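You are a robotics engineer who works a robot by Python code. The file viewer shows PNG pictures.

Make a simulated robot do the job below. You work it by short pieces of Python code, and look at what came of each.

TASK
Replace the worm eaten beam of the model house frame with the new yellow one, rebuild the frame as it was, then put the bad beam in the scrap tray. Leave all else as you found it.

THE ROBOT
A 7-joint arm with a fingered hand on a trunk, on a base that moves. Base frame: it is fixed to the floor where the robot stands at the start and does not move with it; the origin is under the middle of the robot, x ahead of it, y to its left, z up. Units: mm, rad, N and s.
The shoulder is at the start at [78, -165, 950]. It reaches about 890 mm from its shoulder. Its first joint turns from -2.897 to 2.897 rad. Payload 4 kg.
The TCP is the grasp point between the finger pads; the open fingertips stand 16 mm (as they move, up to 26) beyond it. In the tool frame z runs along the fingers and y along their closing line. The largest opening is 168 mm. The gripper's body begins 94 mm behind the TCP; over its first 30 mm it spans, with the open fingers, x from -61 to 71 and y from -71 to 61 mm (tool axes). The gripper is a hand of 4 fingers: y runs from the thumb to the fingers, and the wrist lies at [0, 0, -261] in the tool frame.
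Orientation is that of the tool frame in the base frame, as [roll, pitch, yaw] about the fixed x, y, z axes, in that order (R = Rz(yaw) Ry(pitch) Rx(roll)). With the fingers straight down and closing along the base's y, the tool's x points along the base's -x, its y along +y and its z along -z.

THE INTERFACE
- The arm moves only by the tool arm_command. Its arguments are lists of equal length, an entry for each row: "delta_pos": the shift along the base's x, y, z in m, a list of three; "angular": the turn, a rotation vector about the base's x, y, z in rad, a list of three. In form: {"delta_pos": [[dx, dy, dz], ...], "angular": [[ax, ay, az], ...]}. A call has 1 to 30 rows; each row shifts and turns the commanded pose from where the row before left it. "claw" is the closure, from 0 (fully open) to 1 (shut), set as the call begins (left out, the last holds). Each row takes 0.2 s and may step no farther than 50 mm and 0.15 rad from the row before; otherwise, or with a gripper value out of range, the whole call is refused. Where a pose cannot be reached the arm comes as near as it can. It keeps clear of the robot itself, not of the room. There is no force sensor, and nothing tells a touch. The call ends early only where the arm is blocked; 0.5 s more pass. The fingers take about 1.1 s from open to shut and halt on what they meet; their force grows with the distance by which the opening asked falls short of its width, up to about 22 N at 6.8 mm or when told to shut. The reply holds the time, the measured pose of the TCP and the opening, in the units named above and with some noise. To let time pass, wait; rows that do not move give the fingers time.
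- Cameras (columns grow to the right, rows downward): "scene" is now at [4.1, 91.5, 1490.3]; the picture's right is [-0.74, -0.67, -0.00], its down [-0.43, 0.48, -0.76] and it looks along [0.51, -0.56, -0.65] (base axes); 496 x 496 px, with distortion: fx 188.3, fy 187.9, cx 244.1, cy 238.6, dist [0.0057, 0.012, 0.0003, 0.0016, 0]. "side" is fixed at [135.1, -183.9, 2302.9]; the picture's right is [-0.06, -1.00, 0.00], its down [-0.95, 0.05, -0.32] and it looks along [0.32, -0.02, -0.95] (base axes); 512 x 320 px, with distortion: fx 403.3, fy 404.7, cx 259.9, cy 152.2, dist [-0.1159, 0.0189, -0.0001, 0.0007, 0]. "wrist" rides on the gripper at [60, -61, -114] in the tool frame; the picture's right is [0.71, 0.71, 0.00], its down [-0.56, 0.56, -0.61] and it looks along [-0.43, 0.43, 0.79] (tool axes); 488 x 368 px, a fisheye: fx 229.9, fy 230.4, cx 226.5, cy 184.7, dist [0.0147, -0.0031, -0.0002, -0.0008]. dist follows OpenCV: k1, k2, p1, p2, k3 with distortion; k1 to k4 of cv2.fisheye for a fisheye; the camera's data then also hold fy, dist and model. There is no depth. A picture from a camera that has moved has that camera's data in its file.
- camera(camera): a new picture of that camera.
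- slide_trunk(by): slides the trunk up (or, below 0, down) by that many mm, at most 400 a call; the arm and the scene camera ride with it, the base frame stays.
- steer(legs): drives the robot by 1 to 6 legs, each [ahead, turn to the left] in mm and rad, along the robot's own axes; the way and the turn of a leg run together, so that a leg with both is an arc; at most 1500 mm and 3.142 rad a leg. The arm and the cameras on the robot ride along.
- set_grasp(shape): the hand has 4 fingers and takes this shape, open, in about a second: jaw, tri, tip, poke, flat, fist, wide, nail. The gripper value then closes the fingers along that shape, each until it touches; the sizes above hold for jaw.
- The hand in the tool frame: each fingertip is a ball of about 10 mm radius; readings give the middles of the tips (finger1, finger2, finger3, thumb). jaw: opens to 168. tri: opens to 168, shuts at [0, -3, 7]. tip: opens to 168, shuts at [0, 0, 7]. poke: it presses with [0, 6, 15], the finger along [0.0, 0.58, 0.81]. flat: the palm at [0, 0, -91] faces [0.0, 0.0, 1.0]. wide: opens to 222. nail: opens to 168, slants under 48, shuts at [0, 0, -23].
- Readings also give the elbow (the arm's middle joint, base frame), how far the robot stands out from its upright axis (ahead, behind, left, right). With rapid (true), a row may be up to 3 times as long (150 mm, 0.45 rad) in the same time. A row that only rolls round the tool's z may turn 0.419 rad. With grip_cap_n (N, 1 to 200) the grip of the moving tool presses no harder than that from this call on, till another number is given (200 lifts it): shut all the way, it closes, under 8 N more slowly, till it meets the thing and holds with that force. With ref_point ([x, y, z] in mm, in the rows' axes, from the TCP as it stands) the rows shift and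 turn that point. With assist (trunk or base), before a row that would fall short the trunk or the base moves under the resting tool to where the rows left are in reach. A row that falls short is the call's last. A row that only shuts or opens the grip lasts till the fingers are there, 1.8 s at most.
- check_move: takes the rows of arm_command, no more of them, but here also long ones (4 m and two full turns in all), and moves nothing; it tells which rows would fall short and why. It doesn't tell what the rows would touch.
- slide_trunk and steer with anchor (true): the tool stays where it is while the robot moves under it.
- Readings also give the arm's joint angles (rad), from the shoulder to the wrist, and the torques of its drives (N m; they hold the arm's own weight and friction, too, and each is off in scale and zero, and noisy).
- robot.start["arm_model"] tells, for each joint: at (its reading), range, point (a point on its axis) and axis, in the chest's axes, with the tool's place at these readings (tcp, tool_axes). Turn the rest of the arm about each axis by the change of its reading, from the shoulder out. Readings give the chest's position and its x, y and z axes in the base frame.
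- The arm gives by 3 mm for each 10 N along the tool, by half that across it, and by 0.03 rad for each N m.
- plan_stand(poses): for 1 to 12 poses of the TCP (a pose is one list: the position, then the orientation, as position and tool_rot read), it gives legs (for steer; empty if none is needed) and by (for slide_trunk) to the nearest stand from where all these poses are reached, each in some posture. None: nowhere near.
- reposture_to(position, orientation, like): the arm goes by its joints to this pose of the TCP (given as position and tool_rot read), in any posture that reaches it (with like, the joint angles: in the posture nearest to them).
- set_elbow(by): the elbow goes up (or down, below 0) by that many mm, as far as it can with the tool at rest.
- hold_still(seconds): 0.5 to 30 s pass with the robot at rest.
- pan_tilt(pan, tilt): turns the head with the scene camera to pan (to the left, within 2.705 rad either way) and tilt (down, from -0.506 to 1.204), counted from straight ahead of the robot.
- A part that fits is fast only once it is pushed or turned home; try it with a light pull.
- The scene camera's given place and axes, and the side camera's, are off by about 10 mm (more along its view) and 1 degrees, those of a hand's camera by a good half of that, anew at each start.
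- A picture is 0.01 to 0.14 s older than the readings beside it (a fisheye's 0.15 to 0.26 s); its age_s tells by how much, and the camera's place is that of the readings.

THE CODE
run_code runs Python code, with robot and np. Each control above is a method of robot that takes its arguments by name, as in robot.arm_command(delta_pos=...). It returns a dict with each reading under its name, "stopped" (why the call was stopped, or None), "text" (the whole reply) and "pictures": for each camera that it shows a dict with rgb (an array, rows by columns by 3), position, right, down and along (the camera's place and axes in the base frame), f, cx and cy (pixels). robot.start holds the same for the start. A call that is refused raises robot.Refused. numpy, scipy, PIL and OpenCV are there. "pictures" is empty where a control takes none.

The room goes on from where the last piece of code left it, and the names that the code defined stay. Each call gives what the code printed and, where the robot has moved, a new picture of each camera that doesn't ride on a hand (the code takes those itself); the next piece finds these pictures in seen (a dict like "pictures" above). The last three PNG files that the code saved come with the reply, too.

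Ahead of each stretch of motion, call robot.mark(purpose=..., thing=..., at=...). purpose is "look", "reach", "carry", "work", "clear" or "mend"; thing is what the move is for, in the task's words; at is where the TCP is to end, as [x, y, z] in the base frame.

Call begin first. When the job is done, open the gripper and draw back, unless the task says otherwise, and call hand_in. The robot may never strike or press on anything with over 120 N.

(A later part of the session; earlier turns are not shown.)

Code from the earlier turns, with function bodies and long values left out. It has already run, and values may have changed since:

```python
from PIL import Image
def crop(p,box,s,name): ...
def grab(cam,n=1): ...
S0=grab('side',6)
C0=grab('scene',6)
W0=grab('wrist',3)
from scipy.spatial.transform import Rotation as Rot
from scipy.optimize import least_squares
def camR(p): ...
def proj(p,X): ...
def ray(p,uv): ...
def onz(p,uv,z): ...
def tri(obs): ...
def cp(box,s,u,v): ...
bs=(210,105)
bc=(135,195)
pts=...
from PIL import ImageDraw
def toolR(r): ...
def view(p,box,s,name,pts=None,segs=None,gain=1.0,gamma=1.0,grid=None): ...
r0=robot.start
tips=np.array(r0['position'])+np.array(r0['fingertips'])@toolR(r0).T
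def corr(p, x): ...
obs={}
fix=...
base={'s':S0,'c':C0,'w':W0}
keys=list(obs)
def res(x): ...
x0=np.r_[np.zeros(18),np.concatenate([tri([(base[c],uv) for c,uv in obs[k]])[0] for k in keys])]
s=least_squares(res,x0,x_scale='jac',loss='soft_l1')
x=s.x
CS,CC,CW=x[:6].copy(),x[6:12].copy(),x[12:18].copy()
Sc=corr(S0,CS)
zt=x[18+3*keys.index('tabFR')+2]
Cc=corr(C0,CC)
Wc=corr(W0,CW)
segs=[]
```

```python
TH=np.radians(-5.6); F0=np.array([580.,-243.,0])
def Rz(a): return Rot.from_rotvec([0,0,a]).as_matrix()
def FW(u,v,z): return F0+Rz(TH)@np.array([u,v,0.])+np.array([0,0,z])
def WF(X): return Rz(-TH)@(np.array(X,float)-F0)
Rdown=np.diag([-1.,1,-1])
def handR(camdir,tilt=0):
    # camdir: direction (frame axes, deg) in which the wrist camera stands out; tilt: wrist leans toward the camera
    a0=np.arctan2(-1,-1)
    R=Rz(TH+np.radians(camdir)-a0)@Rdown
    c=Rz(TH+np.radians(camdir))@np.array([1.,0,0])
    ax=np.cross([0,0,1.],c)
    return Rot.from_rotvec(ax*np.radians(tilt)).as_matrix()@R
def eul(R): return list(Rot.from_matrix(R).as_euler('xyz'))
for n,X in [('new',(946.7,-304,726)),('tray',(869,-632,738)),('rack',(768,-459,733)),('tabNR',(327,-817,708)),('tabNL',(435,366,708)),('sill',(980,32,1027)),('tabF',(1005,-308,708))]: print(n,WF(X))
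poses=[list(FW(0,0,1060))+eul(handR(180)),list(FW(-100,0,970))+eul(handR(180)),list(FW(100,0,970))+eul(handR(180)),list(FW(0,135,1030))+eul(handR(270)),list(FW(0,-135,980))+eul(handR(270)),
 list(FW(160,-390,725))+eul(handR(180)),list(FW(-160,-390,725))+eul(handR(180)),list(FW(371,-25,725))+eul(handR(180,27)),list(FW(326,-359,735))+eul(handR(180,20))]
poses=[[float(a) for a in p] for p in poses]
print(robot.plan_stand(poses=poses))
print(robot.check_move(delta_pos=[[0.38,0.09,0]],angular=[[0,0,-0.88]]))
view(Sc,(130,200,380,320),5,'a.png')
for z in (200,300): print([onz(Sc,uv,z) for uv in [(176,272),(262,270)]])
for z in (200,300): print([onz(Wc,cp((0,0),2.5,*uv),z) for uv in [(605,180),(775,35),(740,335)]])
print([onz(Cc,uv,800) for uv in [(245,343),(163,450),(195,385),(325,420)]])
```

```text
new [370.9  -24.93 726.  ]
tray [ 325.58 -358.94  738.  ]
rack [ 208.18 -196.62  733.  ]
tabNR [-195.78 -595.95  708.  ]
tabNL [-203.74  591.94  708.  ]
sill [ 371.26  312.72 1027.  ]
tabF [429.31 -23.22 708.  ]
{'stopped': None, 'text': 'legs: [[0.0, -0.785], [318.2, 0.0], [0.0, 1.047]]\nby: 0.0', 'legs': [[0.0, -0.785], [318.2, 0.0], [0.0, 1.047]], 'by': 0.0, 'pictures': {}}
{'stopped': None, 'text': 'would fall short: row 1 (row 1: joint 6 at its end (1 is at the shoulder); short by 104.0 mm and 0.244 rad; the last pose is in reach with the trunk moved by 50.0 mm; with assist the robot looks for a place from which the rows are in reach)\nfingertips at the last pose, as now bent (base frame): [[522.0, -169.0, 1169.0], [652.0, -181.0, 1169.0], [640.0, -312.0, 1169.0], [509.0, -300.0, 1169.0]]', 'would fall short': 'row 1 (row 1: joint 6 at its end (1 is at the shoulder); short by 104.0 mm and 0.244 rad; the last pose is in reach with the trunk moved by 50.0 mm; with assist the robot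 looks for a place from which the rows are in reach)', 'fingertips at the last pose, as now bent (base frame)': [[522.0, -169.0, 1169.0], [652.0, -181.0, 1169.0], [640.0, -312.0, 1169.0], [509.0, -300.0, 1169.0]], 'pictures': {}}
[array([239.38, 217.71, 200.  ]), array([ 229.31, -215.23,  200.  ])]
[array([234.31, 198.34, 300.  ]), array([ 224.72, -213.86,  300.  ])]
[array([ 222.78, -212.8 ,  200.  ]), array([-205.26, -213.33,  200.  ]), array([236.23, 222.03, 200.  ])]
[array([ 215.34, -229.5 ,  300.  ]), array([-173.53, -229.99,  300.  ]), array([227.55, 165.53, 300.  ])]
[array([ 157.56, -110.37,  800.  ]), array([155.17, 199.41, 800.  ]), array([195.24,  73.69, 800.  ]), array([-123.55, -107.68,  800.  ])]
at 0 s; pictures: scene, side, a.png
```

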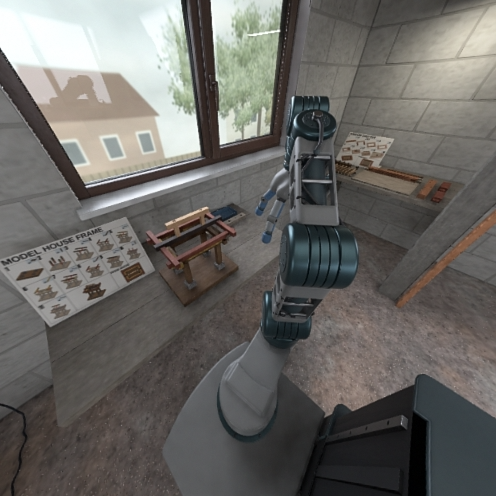

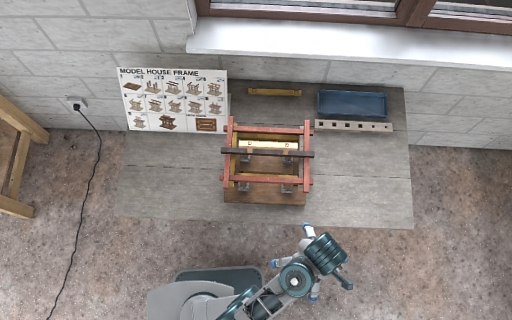

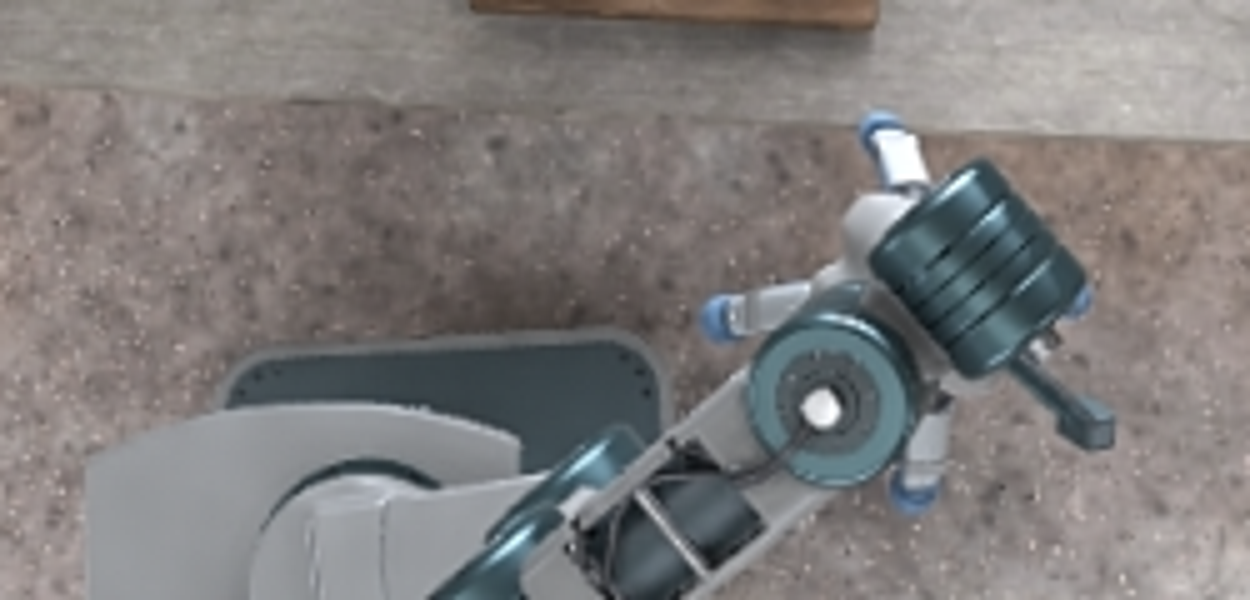

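```python
AM=robot.start['arm_model']; QA=np.array(AM['at']); PT=np.array(AM['point']); AX=np.array(AM['axis']); AX/=np.linalg.norm(AX,axis=1)[:,None]; RG=np.array(AM['range'])
T0=np.array(AM['tcp']); TR0=np.array(AM['tool_axes']).T
def fk(q):
    R=np.eye(3);t=np.zeros(3);ps=[]
    for i in range(7):
        ps.append(R@PT[i]+t)
        Ri=Rot.from_rotvec(AX[i]*(q[i]-QA[i])).as_matrix()
        t=R@(PT[i]-Ri@PT[i])+t; R=R@Ri
    return R@T0+t,R@TR0,np.array(ps)
def ik(P,R,stand,zc,q0,wq=0.02):
    Rs=Rz(stand[2]); Pl=Rs.T@(np.array(P)-[stand[0],stand[1],zc]); Rl=Rs.T@R
    def f(q):
        p,r,_=fk(q); return np.r_[(p-Pl)/10,Rot.from_matrix(r@Rl.T).as_rotvec()*30,wq*(q-q0),0.3*q[4]]
    s=least_squares(f,np.clip(q0,RG[:,0]+.01,RG[:,1]-.01),bounds=(RG[:,0],RG[:,1]))
    p,r,ps=fk(s.x); return s.x,np.linalg.norm(p-Pl),(ps@Rs.T+[stand[0],stand[1],zc])
names=['top','near','far','left','right','layfar','laynear','new','tray']
for stand,zc in [((200,-300,-0.5),1090),((180,-330,-1.07),1090)]:
    print(stand)
    q=QA.copy()
    for n,p in zip(names,poses):
        q,e,ps=ik(p[:3],Rot.from_euler('xyz',p[3:]).as_matrix(),stand,zc,q)
        print(n,q,round(e,1),'sh',ps[2].round(),'el',ps[3].round(),'j5',ps[4].round(),'wr',ps[5].round())
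```

```text
(200, -300, -0.5)
top [ 0.67 -1.91  0.12  1.66 -0.    1.36  0.05] 0.0 sh [ 317. -482. 1090.] el [ 367. -436. 1346.] j5 [ 526. -292. 1337.] wr [ 580. -243. 1321.]
near [ 0.8  -2.25  0.06  2.06 -0.    1.02  0.26] 0.0 sh [ 298. -489. 1090.] el [ 327. -447. 1350.] j5 [ 443. -285. 1270.] wr [ 480. -233. 1231.]
far [ 0.6  -1.67  0.42  1.56 -0.    1.15 -0.12] 0.0 sh [ 328. -477. 1090.] el [ 446. -401. 1314.] j5 [ 622. -290. 1261.] wr [ 679. -253. 1231.]
left [ 0.31 -1.79  0.34  1.47 -0.    1.33 -1.27] 0.0 sh [ 367. -449. 1090.] el [ 435. -347. 1325.] j5 [ 553. -169. 1309.] wr [ 593. -109. 1291.]
right [ 0.89 -1.77  0.01  2.08 -0.    1.05 -1.87] 0.0 sh [ 283. -492. 1090.] el [ 320. -477. 1352.] j5 [ 507. -402. 1278.] wr [ 567. -377. 1241.]
layfar [ 0.88 -1.02  1.03  1.47 -0.    0.64 -1.04] 0.0 sh [ 285. -492. 1090.] el [ 513. -577. 1193.] j5 [ 659. -631. 1046.] wr [ 701. -647.  986.]
laynear [ 1.46 -1.36  0.68  2.44 -0.    0.02 -1.29] 0.0 sh [ 189. -482. 1090.] el [ 348. -592. 1271.] j5 [ 381. -615. 1061.] wr [ 383. -615.  986.]
new [-0.55 -0.03  1.04  1.61  0.08  0.03 -0.63] 0.0 sh [ 418. -321. 1090.] el [ 662. -300. 1192.] j5 [ 793. -289. 1023.] wr [ 829. -292.  957.]
tray [ 0.49 -0.63  1.11  1.33 -0.09  0.37 -1.  ] 0.0 sh [ 344. -467. 1090.] el [ 579. -555. 1175.] j5 [ 733. -613. 1037.] wr [ 781. -623.  980.]
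(180, -330, -1.07)
top [ 0.11 -1.94  0.4   1.28  0.    1.46  0.07] 0.0 sh [ 272. -536. 1090.] el [ 371. -442. 1317.] j5 [ 526. -294. 1329.] wr [ 580. -243. 1321.]
near [ 0.29 -2.28  0.33  1.7   0.    1.11  0.23] 0.0 sh [ 244. -545. 1090.] el [ 316. -450. 1327.] j5 [ 440. -287. 1264.] wr [ 480. -233. 1231.]
far [-0.04 -1.64  0.65  1.21  0.    1.28 -0.07] 0.0 sh [ 294. -525. 1090.] el [ 447. -417. 1278.] j5 [ 621. -294. 1252.] wr [ 679. -253. 1231.]
left [-0.34 -1.7   0.59  1.1   0.    1.45 -1.28] 0.0 sh [ 333. -493. 1090.] el [ 431. -348. 1288.] j5 [ 551. -170. 1299.] wr [ 593. -109. 1291.]
right [ 0.29 -1.84  0.22  1.82 -0.    1.1  -1.78] 0.0 sh [ 243. -545. 1090.] el [ 325. -502. 1338.] j5 [ 507. -408. 1275.] wr [ 567. -377. 1241.]
layfar [ 0.27 -1.12  1.1   1.32 -0.    0.72 -0.91] 0.0 sh [ 247. -544. 1090.] el [ 491. -599. 1177.] j5 [ 653. -636. 1042.] wr [ 701. -647.  986.]
laynear [ 0.86 -1.61  0.69  2.4  -0.    0.05 -1.01] 0.0 sh [ 150. -538. 1090.] el [ 335. -599. 1270.] j5 [ 379. -614. 1061.] wr [ 383. -615.  986.]
new [-1.27  0.05  1.17  1.3   0.11  0.21 -0.59] 0.0 sh [ 372. -350. 1090.] el [ 624. -314. 1159.] j5 [ 782. -291. 1016.] wr [ 829. -293.  957.]
tray [-0.29 -0.5   1.13  1.28 -0.07  0.39 -0.93] 0.0 sh [ 327. -499. 1090.] el [ 570. -568. 1169.] j5 [ 731. -614. 1036.] wr [ 781. -623.  980.]
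at 0 s; pictures: none, as the robot has not moved
```

```python
print([onz(Cc,uv,0) for uv in [(400,305),(380,292),(330,207),(415,245)]])
print(tri([(Sc,(147.6,292.4)),(Cc,(163,450))]),tri([(Sc,(234,288)),(Cc,(245,343))]))
view(Cc,(300,100,496,400),3.5,'a.png',gamma=0.7)
segs=[((-400,-800,0),(-400,-800,1600),(255,0,0)),((0,-800,0),(0,-800,1600),(0,255,0)),((-400,-800,0),(0,-800,0),(0,255,0))]
view(Cc,(0,0,496,496),2,'b.png',segs=segs,gamma=0.7)
```

```text
[array([ -465.45, -1457.94,     0.  ]), array([ -307.96, -1489.13,     0.  ]), array([  616.28, -2652.92,     0.  ]), array([ -458.59, -2470.69,     0.  ])]
(array([141.87, 189.53, 857.17]), [array([-0.3, -0.1]), array([ 0.5, -0.3])]) (array([ 147.69, -104.09,  828.87]), [array([-0.6, -0.9]), array([1.2, 0.2])])
at 0 s; pictures: a.png, b.png
```

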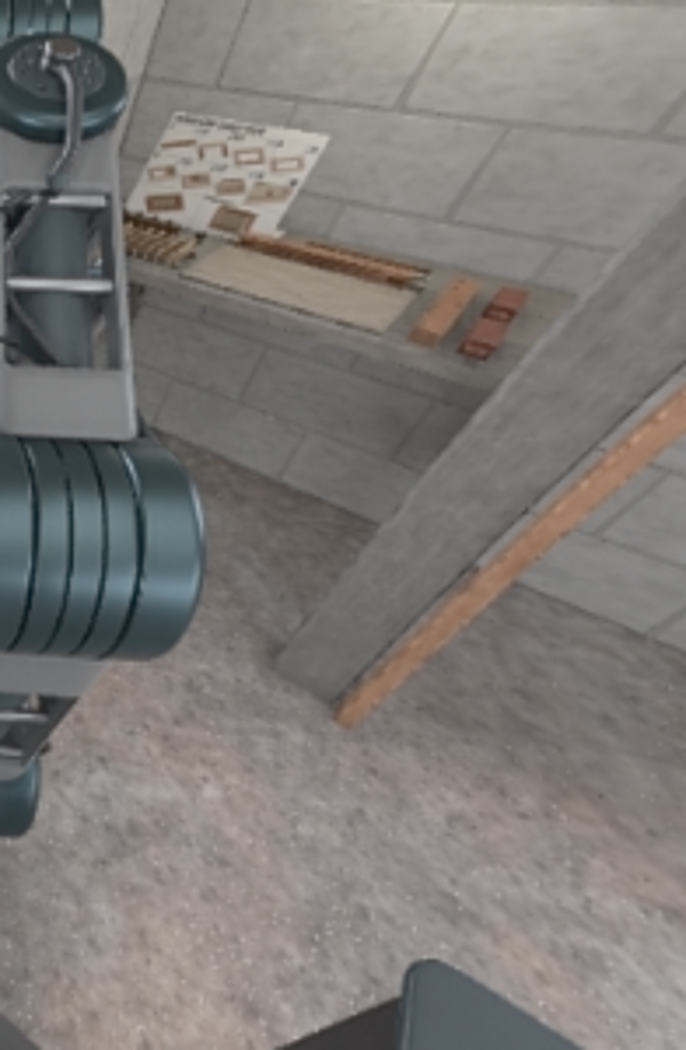

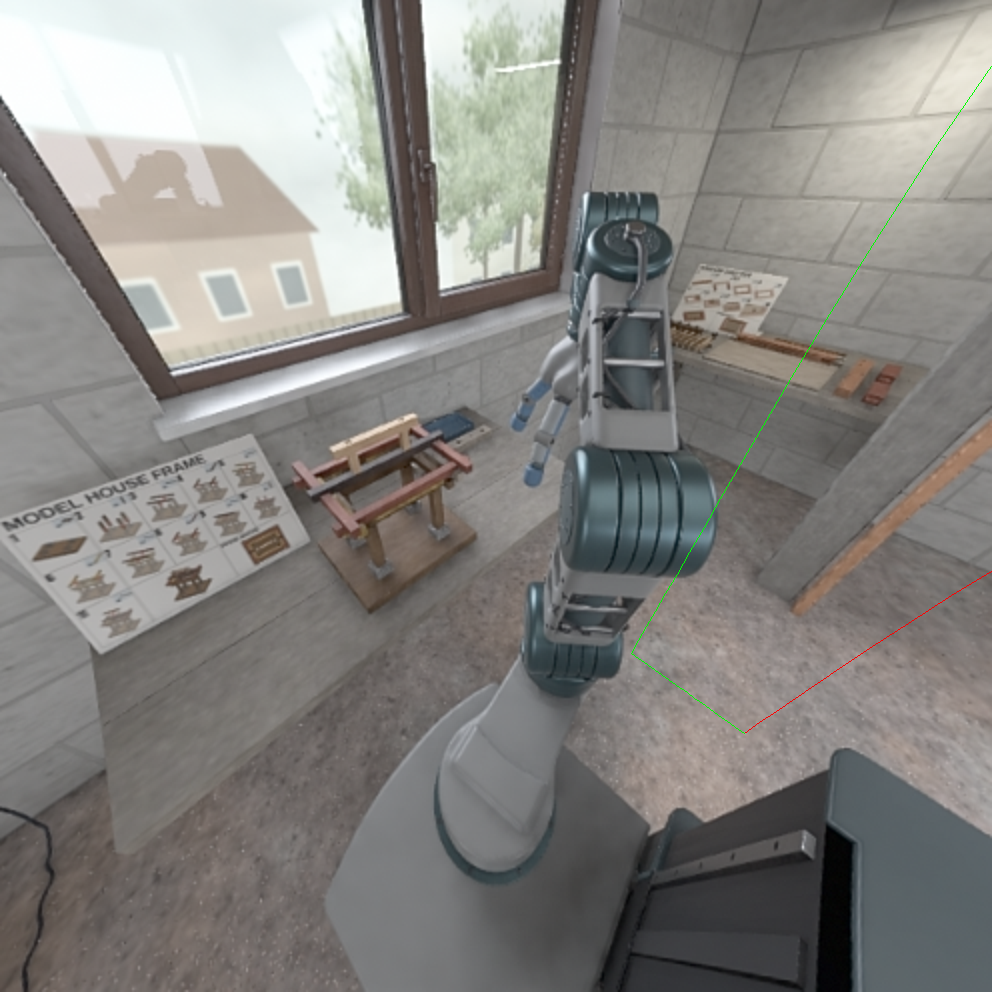

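```python
def show(r):
    print({k:r[k] for k in ['stopped','time','position','tool_rot','opening','fingertips','joint angles','elbow','trunk travel left (down, up)','robot x, y, heading','chest position'] if k in r})
robot.mark(purpose="reach",thing="roof part of the model house frame",at=[580,-243,1010])
r=robot.slide_trunk(by=60); show(r)
r=robot.steer(legs=[[0,-1.35],[188,0],[165,1.25]]); show(r)
r=robot.pan_tilt(pan=-0.25,tilt=0.9); show(r)
last=r
```

```text
{'stopped': None, 'time': 1.3, 'position': [200.5, -330.1, 1236.0], 'tool_rot': [-3.141, 0.0, 3.14], 'opening': 168.0, 'fingertips': [[93.2, -1.0, 6.3], [0.3, 92.9, 7.0], [-92.7, 0.3, 6.5], [0.5, -92.8, 6.9]], 'joint angles': [1.463, -0.531, -0.298, 1.464, 0.0, 1.974, -2.505], 'elbow': [50.0, -133.2, 1354.0], 'trunk travel left (down, up)': [-574.0, 16.0], 'robot x, y, heading': [2.6, -2.3, -0.005], 'chest position': [-0.4, -0.0, 1089.5]}
{'stopped': None, 'time': 9.5, 'position': [325.6, -637.2, 1235.3], 'tool_rot': [-3.141, 0.001, 3.048], 'opening': 168.0, 'fingertips': [[93.2, -1.0, 6.3], [0.3, 92.9, 7.0], [-92.7, 0.3, 6.5], [0.5, -92.8, 6.9]], 'joint angles': [1.463, -0.531, -0.3, 1.466, 0.0, 1.974, -2.505], 'elbow': [197.6, -423.5, 1350.6], 'trunk travel left (down, up)': [-574.0, 16.0], 'robot x, y, heading': [153.4, -290.5, -0.098], 'chest position': [156.4, -289.0, 1089.6]}
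{'stopped': None, 'time': 10.9, 'position': [325.4, -637.1, 1235.3], 'tool_rot': [-3.141, 0.001, 3.048], 'opening': 168.0, 'fingertips': [[93.2, -1.0, 6.3], [0.3, 92.9, 7.0], [-92.7, 0.3, 6.5], [0.5, -92.8, 6.9]], 'joint angles': [1.463, -0.531, -0.3, 1.466, 0.0, 1.974, -2.505], 'elbow': [197.6, -423.5, 1350.6], 'trunk travel left (down, up)': [-574.0, 16.0], 'robot x, y, heading': [153.4, -290.5, -0.098], 'chest position': [156.1, -289.0, 1089.6]}
at 11 s; pictures: scene, side
```

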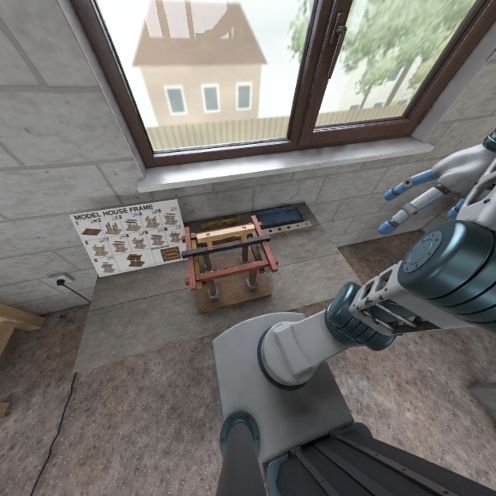

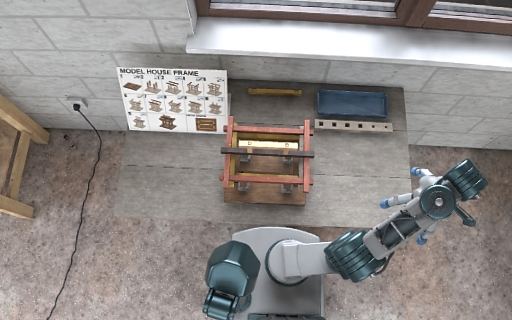

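```python
S1=grab('side',6); C1=grab('scene',8); W1=grab('wrist',4)
W1['tool']=(np.array(last['position']),toolR(last)); W0['tool']=(np.array(r0['position']),toolR(r0))
view(C1,(175,195,325,320),8,'a.png',gamma=0.8)
view(C1,(65,190,195,285),9,'b.png',gamma=1.0)
view(W1,(0,0,488,368),2.5,'c.png')
for i in range(3):
    rr=robot.camera(camera='wrist'); p=rr['pictures']['wrist']; print(p['position'],p['along'].tolist(),p['rgb'][100:103,200,0])
print(rr['text'])
```

```text
[ 260.1 -691.8 1348.9] [0.4741, 0.392, -0.7884] [141 143 144]
[ 260.1 -691.8 1348.9] [0.4741, 0.392, -0.7884] [133 136 136]
[ 260.1 -691.8 1348.9] [0.4741, 0.392, -0.7884] [154 155 157]
taken
at 11 s; pictures: a.png, b.png, c.png
```

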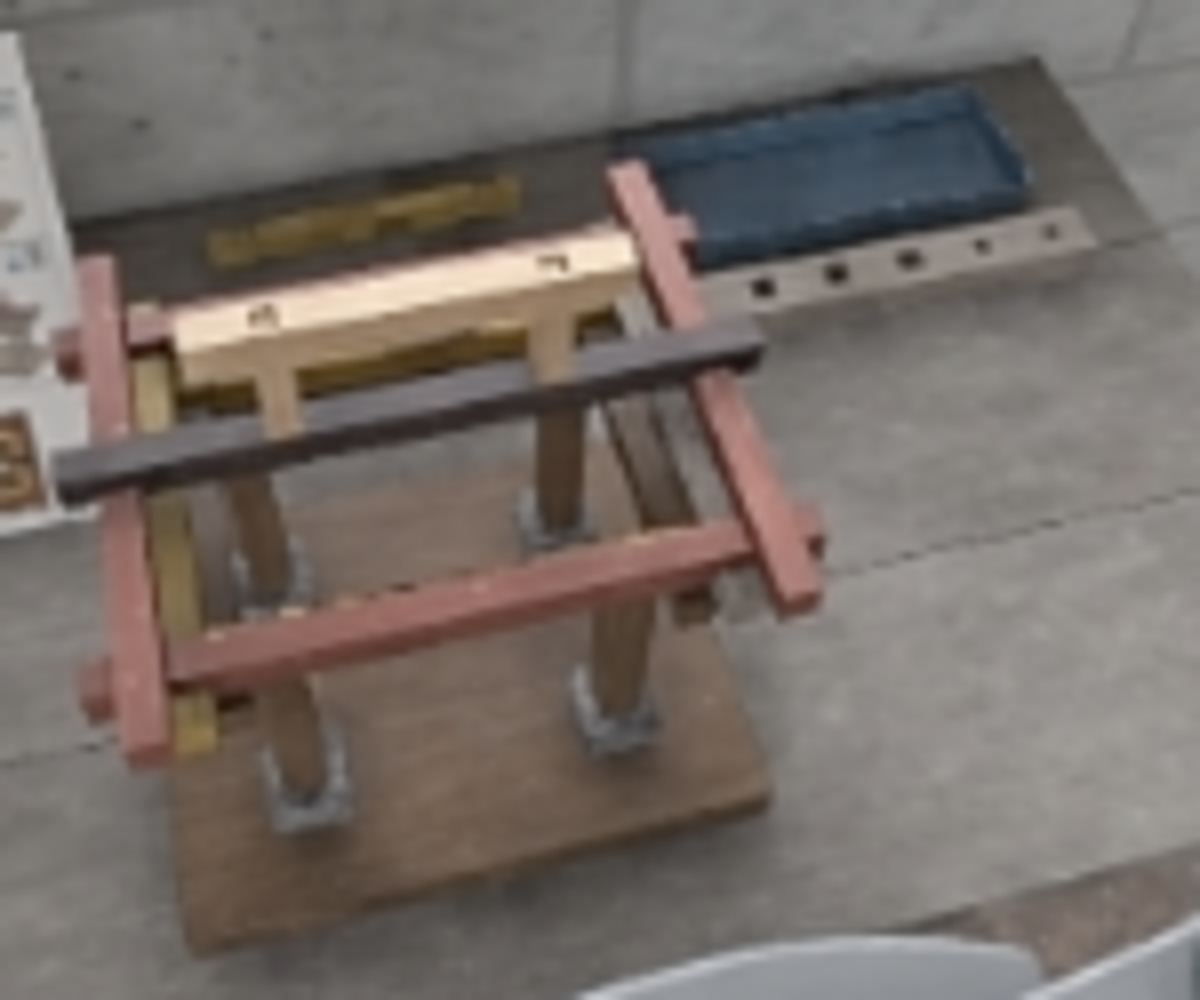

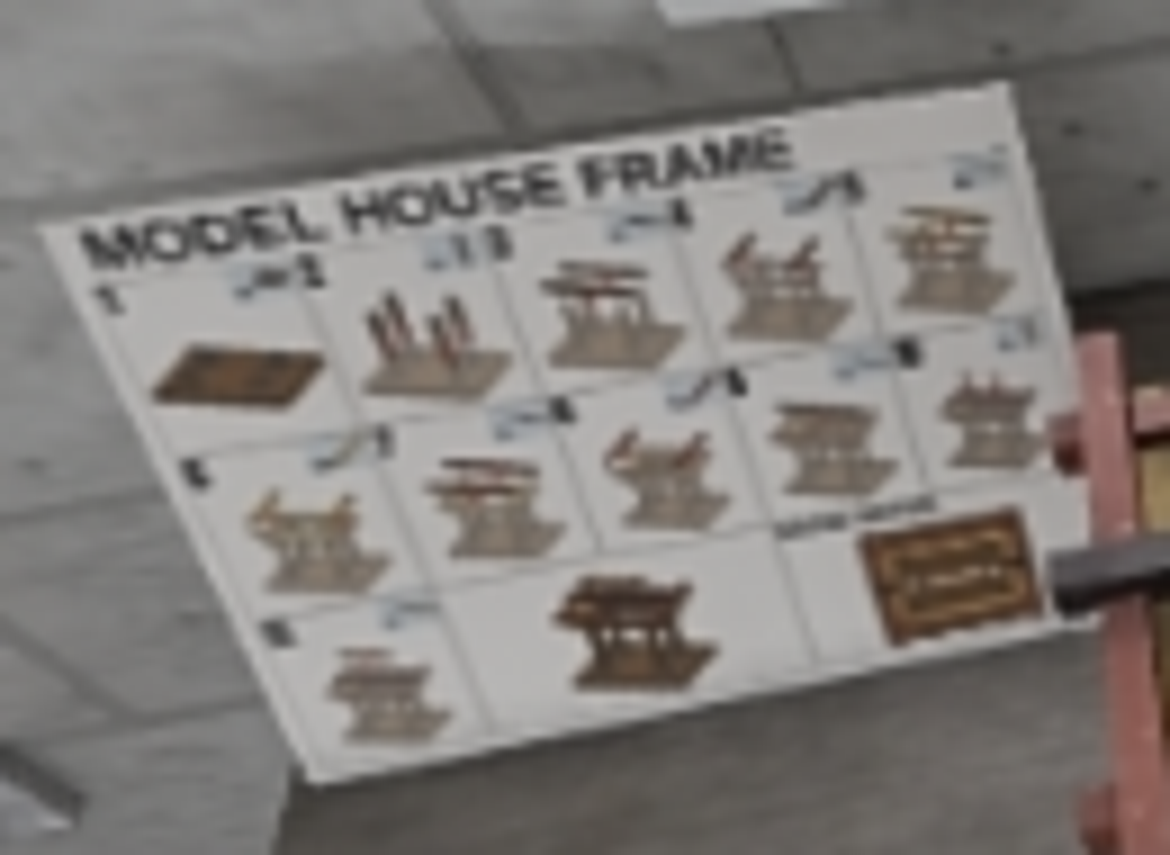

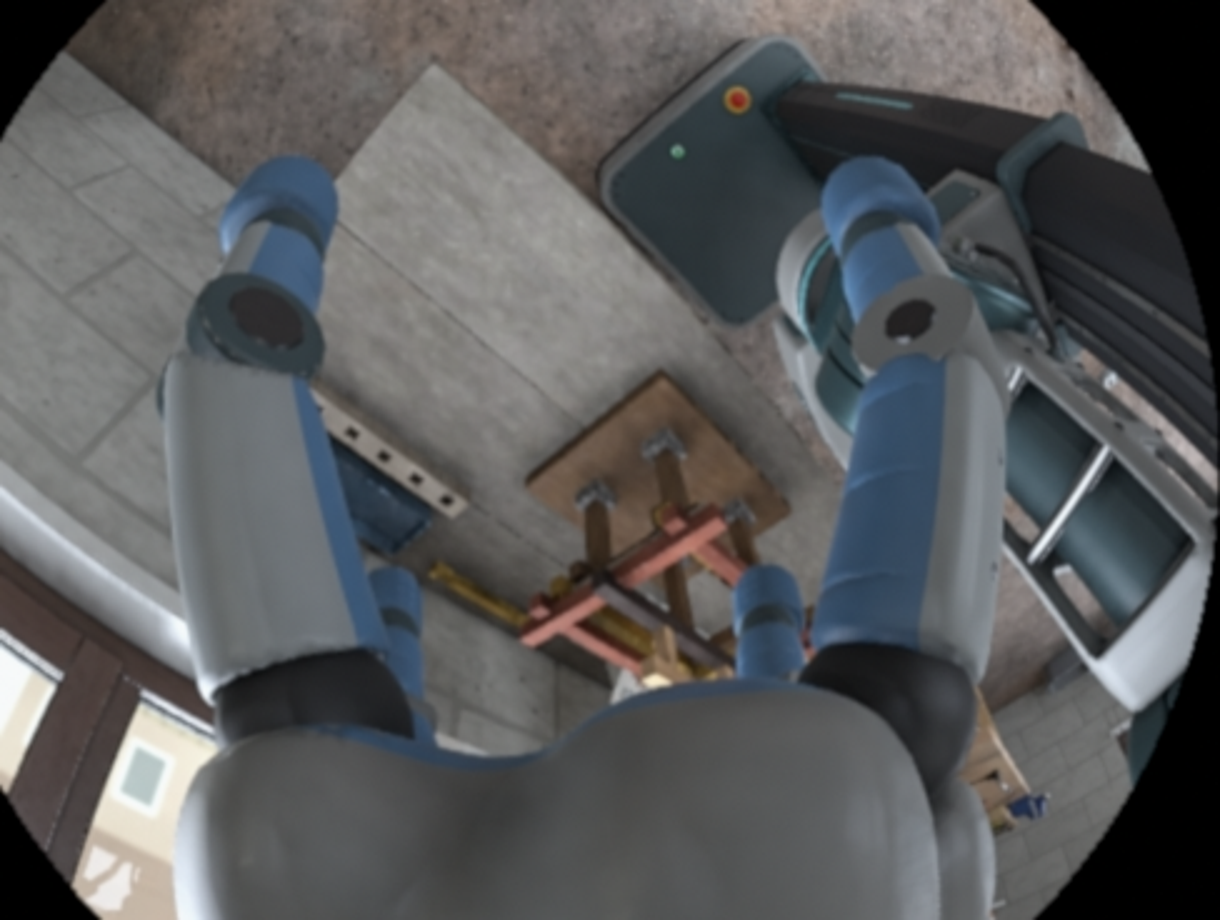

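```python
from scipy.spatial.transform import Slerp
CMD={'P':np.array(last['position'],float),'R':toolR(last)}
LOG=[]
def mkrows(wps,R1,vmax=40,acc=14,vend=None,rad=35,rot=(0,1),wmax=0.13):
    P0=CMD['P'];R0=CMD['R']
    if R1 is None: R1=R0
    W=[P0]+[np.array(w,float) for w in wps]
    path=[W[0]]
    for i in range(1,len(W)-1):
        a,b,c=W[i-1:i+2]; la=np.linalg.norm(a-b); lc=np.linalg.norm(c-b)
        ra=min(rad,la*0.5); rc=min(rad,lc*0.5)
        p=b+(a-b)/la*ra; q=b+(c-b)/lc*rc
        for t in np.linspace(0,1,12): path.append((1-t)**2*p+2*t*(1-t)*b+t*t*q)
    path.append(W[-1]); path=np.array(path)
    s=np.r_[0,np.cumsum(np.linalg.norm(np.diff(path,axis=0),axis=1))]; L=s[-1]
    rv=Rot.from_matrix(R1@R0.T).as_rotvec(); ang=np.linalg.norm(rv)
    for n in range(1,200):
        k=np.arange(n); v=np.minimum(np.minimum((k+0.6)*acc,(n-k-0.4)*(vend or acc)),vmax)
        if v.sum()<L: continue
        fr=np.r_[0,np.cumsum(v)]/v.sum()
        g=np.clip((fr-rot[0])/(rot[1]-rot[0]),0,1)
        if np.max(np.diff(g))*ang<=wmax: break
    X=np.array([np.interp(fr*L,s,path[:,j]) for j in range(3)]).T if L>1e-6 else np.repeat(P0[None],n+1,0)
    return np.diff(X,axis=0)/1000,np.diff(g)[:,None]*rv[None]
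def send(dp,da,**kw):
    global last
    for i in range(0,len(dp),30):
        r=robot.arm_command(delta_pos=dp[i:i+30].tolist(),angular=da[i:i+30].tolist(),**kw); last=r
        CMD['P']=CMD['P']+dp[i:i+30].sum(0)*1000
        for a in da[i:i+30]: CMD['R']=Rot.from_rotvec(a).as_matrix()@CMD['R']
        if r['stopped'] or 'short' in r['text']: print('!!',r['text']); break
    LOG.append((CMD['P'].copy(),CMD['R'].copy(),{a:b for a,b in r.items() if a!='pictures'}))
    return r
def rep(r=None):
    r=r or last
    e=Rot.from_matrix(toolR(r)@CMD['R'].T).as_rotvec()
    print('t',r['time'],'meas(F)',WF(r['position']),'cmd(F)',WF(CMD['P']),'rot err mrad(F)',Rz(-TH)@e*1000,'open',r['opening'],'stop',r['stopped'])
    print('  q',r['joint angles'],'trunk',r['trunk travel left (down, up)'],'tips',r['fingertips'])
def go(wps,R1=None,check=True,claw=None,cap=None,**kw):
    dp,da=mkrows(wps,R1,**kw)
    if check:
        c=robot.check_move(delta_pos=dp[:30].tolist(),angular=da[:30].tolist())
        if c.get('would fall short') not in (None,'none','no row','no'): print('check:',c['text']); 
        if 'row ' in str(c.get('would fall short')): return None
    k={}
    if claw is not None: k['claw']=claw
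    if cap is not None: k['grip_cap_n']=cap
    r=send(dp,da,**k); rep(r); return r
def wpic(n=4):
    q=grab('wrist',n); q['tool']=(np.array(last['position']),toolR(last)); q['tips']=np.array(last['fingertips']); q['cmd']=(CMD['P'].copy(),CMD['R'].copy()); return q
dp,da=mkrows([FW(-40,-150,1150)],handR(180)); print(len(dp))
print(robot.check_move(delta_pos=dp.tolist(),angular=da.tolist()))
```

```text
11
{'stopped': None, 'text': 'every row is in reach\nfingertips at the last pose, as now bent (base frame): [[466.0, -316.0, 1144.0], [597.0, -329.0, 1144.0], [584.0, -460.0, 1144.0], [454.0, -447.0, 1144.0]]', 'every row is in reach': '', 'fingertips at the last pose, as now bent (base frame)': [[466.0, -316.0, 1144.0], [597.0, -329.0, 1144.0], [584.0, -460.0, 1144.0], [454.0, -447.0, 1144.0]], 'pictures': {}}
at 11 s; pictures: scene, side
```

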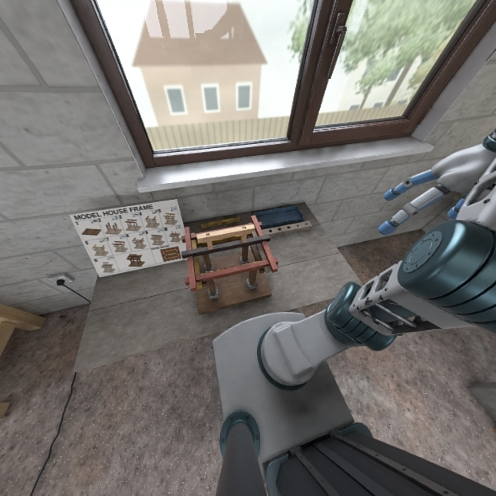

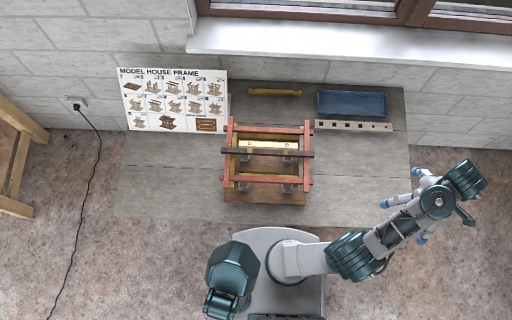

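```python
def go(wps,R1=None,check=True,claw=None,cap=None,**kw):
    dp,da=mkrows(wps,R1,**kw)
    if check:
        c=robot.check_move(delta_pos=dp[:30].tolist(),angular=da[:30].tolist())
        if 'every row is in reach' not in c['text']: print('check:',c['text']); return None
    k={}
    if claw is not None: k['claw']=claw
    if cap is not None: k['grip_cap_n']=cap
    r=send(dp,da,**k); rep(r); return r
go([FW(-50,-160,1150)],handR(180),claw=0.6)
W2=wpic()
view(W2,(0,0,488,368),2.6,'a.png')
print(W2['tool'][1].T@(W2['position']-W2['tool'][0]))
```

```text
t 13.7 meas(F) [ -50.39 -159.38 1151.3 ] cmd(F) [ -50. -160. 1150.] rot err mrad(F) [ 2.54 -2.54 -1.46] open 66.8 stop None
  q [0.407, -0.356, -0.616, 2.002, 0.009, 1.752, -0.838] trunk [-574.0, 16.0] tips [[43.0, 0.1, 7.0], [-0.1, 43.2, 6.7], [-42.8, -0.4, 7.1], [-0.6, -43.2, 7.5]]
[  61.59  -60.44 -114.22]
at 14 s; pictures: scene, side, a.png
```

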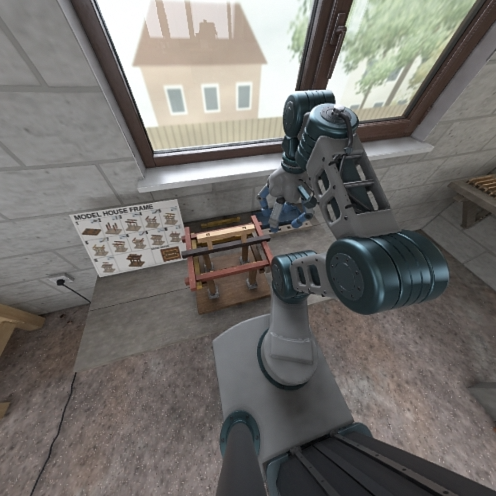

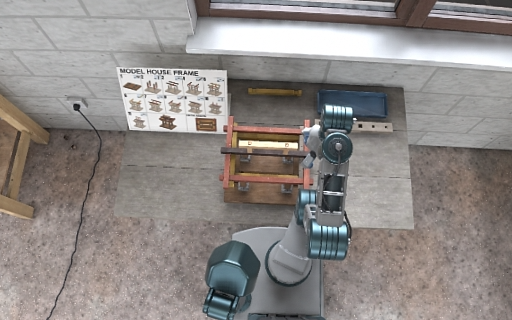

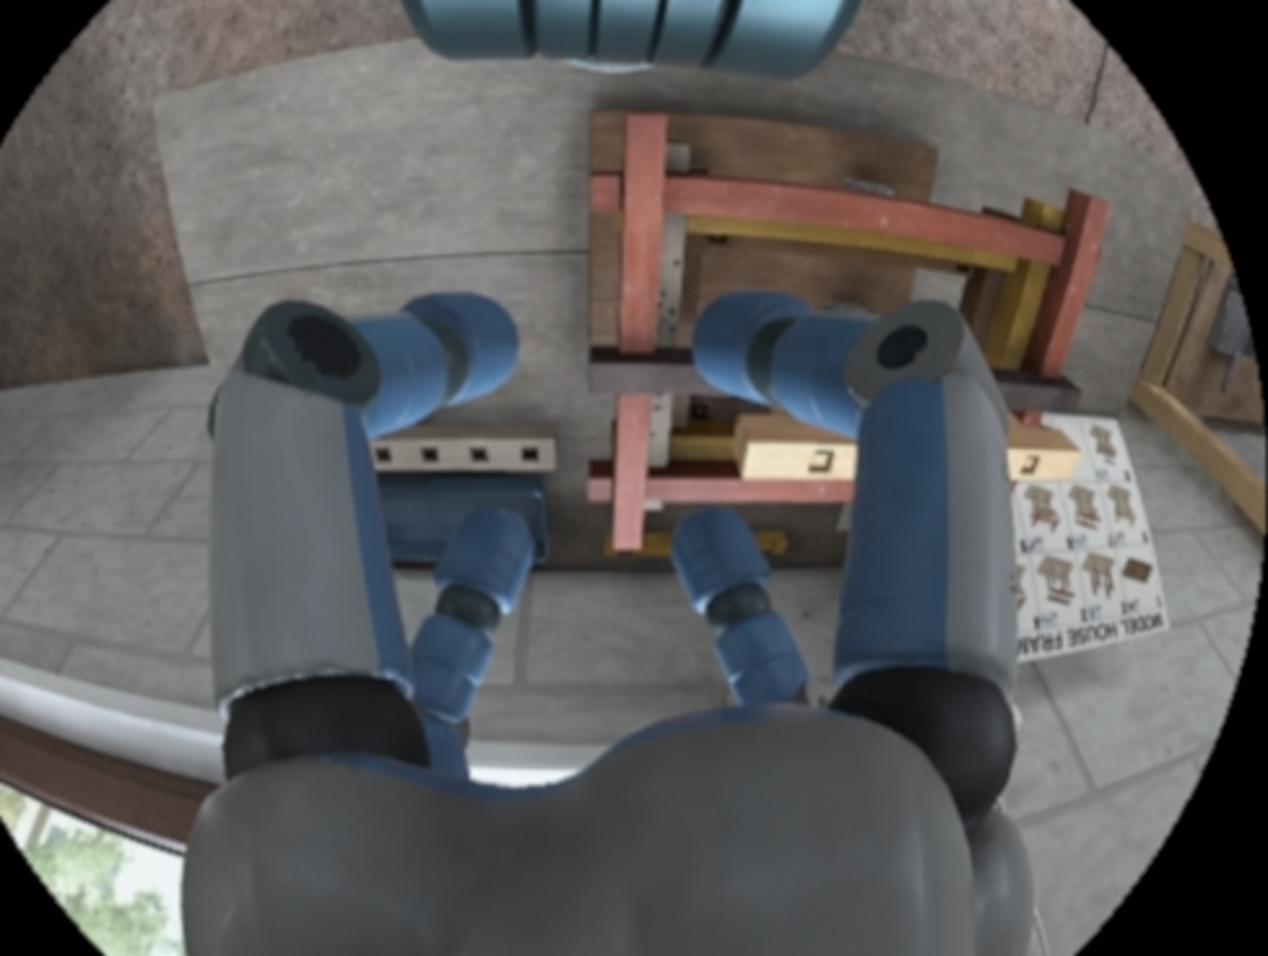

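```python
STAND=(156.2,-289.0,-0.0935); ZC=1089.6
def fkw(q,zc=None):
    p,R,ps=fk(np.array(q)); Rs=Rz(STAND[2]); o=np.array([STAND[0],STAND[1],zc or ZC])
    return Rs@p+o,Rs@R,ps@Rs.T+o
def jac(q):
    p,R,_=fkw(q);J=np.zeros((6,7))
    for i in range(7):
        d=np.array(q,float);d[i]+=1e-5;p2,R2,_=fkw(d)
        J[:3,i]=(p2-p)/1e-5/1000;J[3:,i]=Rot.from_matrix(R2@R.T).as_rotvec()/1e-5
    return J
def simik(q,P1,R1,n=40):
    q=np.array(q,float);p0,R0,_=fkw(q);rv=Rot.from_matrix(R1@R0.T).as_rotvec();tr=[]
    for k in range(1,n+1):
        Pt=p0+(P1-p0)*k/n;Rt=Rot.from_rotvec(rv*k/n).as_matrix()@R0
        for it in range(2):
            p,R,_=fkw(q);e=np.r_[(Pt-p)/1000,Rot.from_matrix(Rt@R.T).as_rotvec()]
            q=q+np.linalg.pinv(jac(q))@e
        tr.append(q.copy())
    return q,np.array(tr)
q,_=simik([1.463,-0.531,-0.3,1.466,0,1.974,-2.505],FW(-50,-160,1150),handR(180)); print(q,last['joint angles'])
print(fkw(last['joint angles'])[0],last['position'],last['chest axes'])
for n,P,R in [('hover',FW(0,0,1120),handR(180)),('grasp',FW(0,0,1000),handR(180)),('lay',FW(160,-390,725),handR(180))]:
    q,_=simik(q,P,R);print(n,q,fkw(q)[2][2])
C2=grab('scene',4);S2=grab('side',4)
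Cc2=corr(C2,CC);Sc2=corr(S2,CS)
sh=fkw(last['joint angles'])[2][2]
def circ(c,r,z,col): 
    a=np.linspace(0,2*np.pi,25);P=np.c_[c[0]+r*np.cos(a),c[1]+r*np.sin(a),np.full(25,z)];return [(P[i],P[i+1],col) for i in range(24)]
sg=circ(sh,55,1000,(255,0,0))+circ(sh,55,1089,(0,255,0))
view(Cc2,(230,210,380,400),5,'a.png',segs=sg);view(Sc2,(250,160,370,300),7,'b.png',segs=sg)
Cc1=corr(C1,CC); sh1=fkw([1.463,-0.531,-0.3,1.466,0,1.974,-2.505])[2][2]
view(Cc1,(250,260,420,400),6,'c.png',segs=circ(sh1,45,1000,(255,0,0))+circ(sh1,45,960,(255,255,0))+circ(sh1,55,1089,(0,255,0)))
```

```text
[ 0.41 -0.35 -0.61  2.01  0.    1.75 -0.84] [0.407, -0.356, -0.616, 2.002, 0.009, 1.752, -0.838]
[ 513.64 -396.57 1151.67] [514.3, -396.7, 1151.3] [[0.9956, -0.0938, 0.0001], [0.0938, 0.9956, 0.0], [-0.0001, 0.0, 1.0]]
hover [-0.04 -0.35 -0.44  2.    0.01  1.58 -0.4 ] [ 381.7  -303.24 1089.68]
grasp [-0.16 -0.13 -0.42  2.41 -0.    1.15 -0.49] [ 381.51 -282.83 1089.68]
lay [ 0.53  0.01  1.    1.53 -0.    0.61 -1.32] [ 351.17 -390.83 1089.69]
at 14 s; pictures: a.png, b.png, c.png
```

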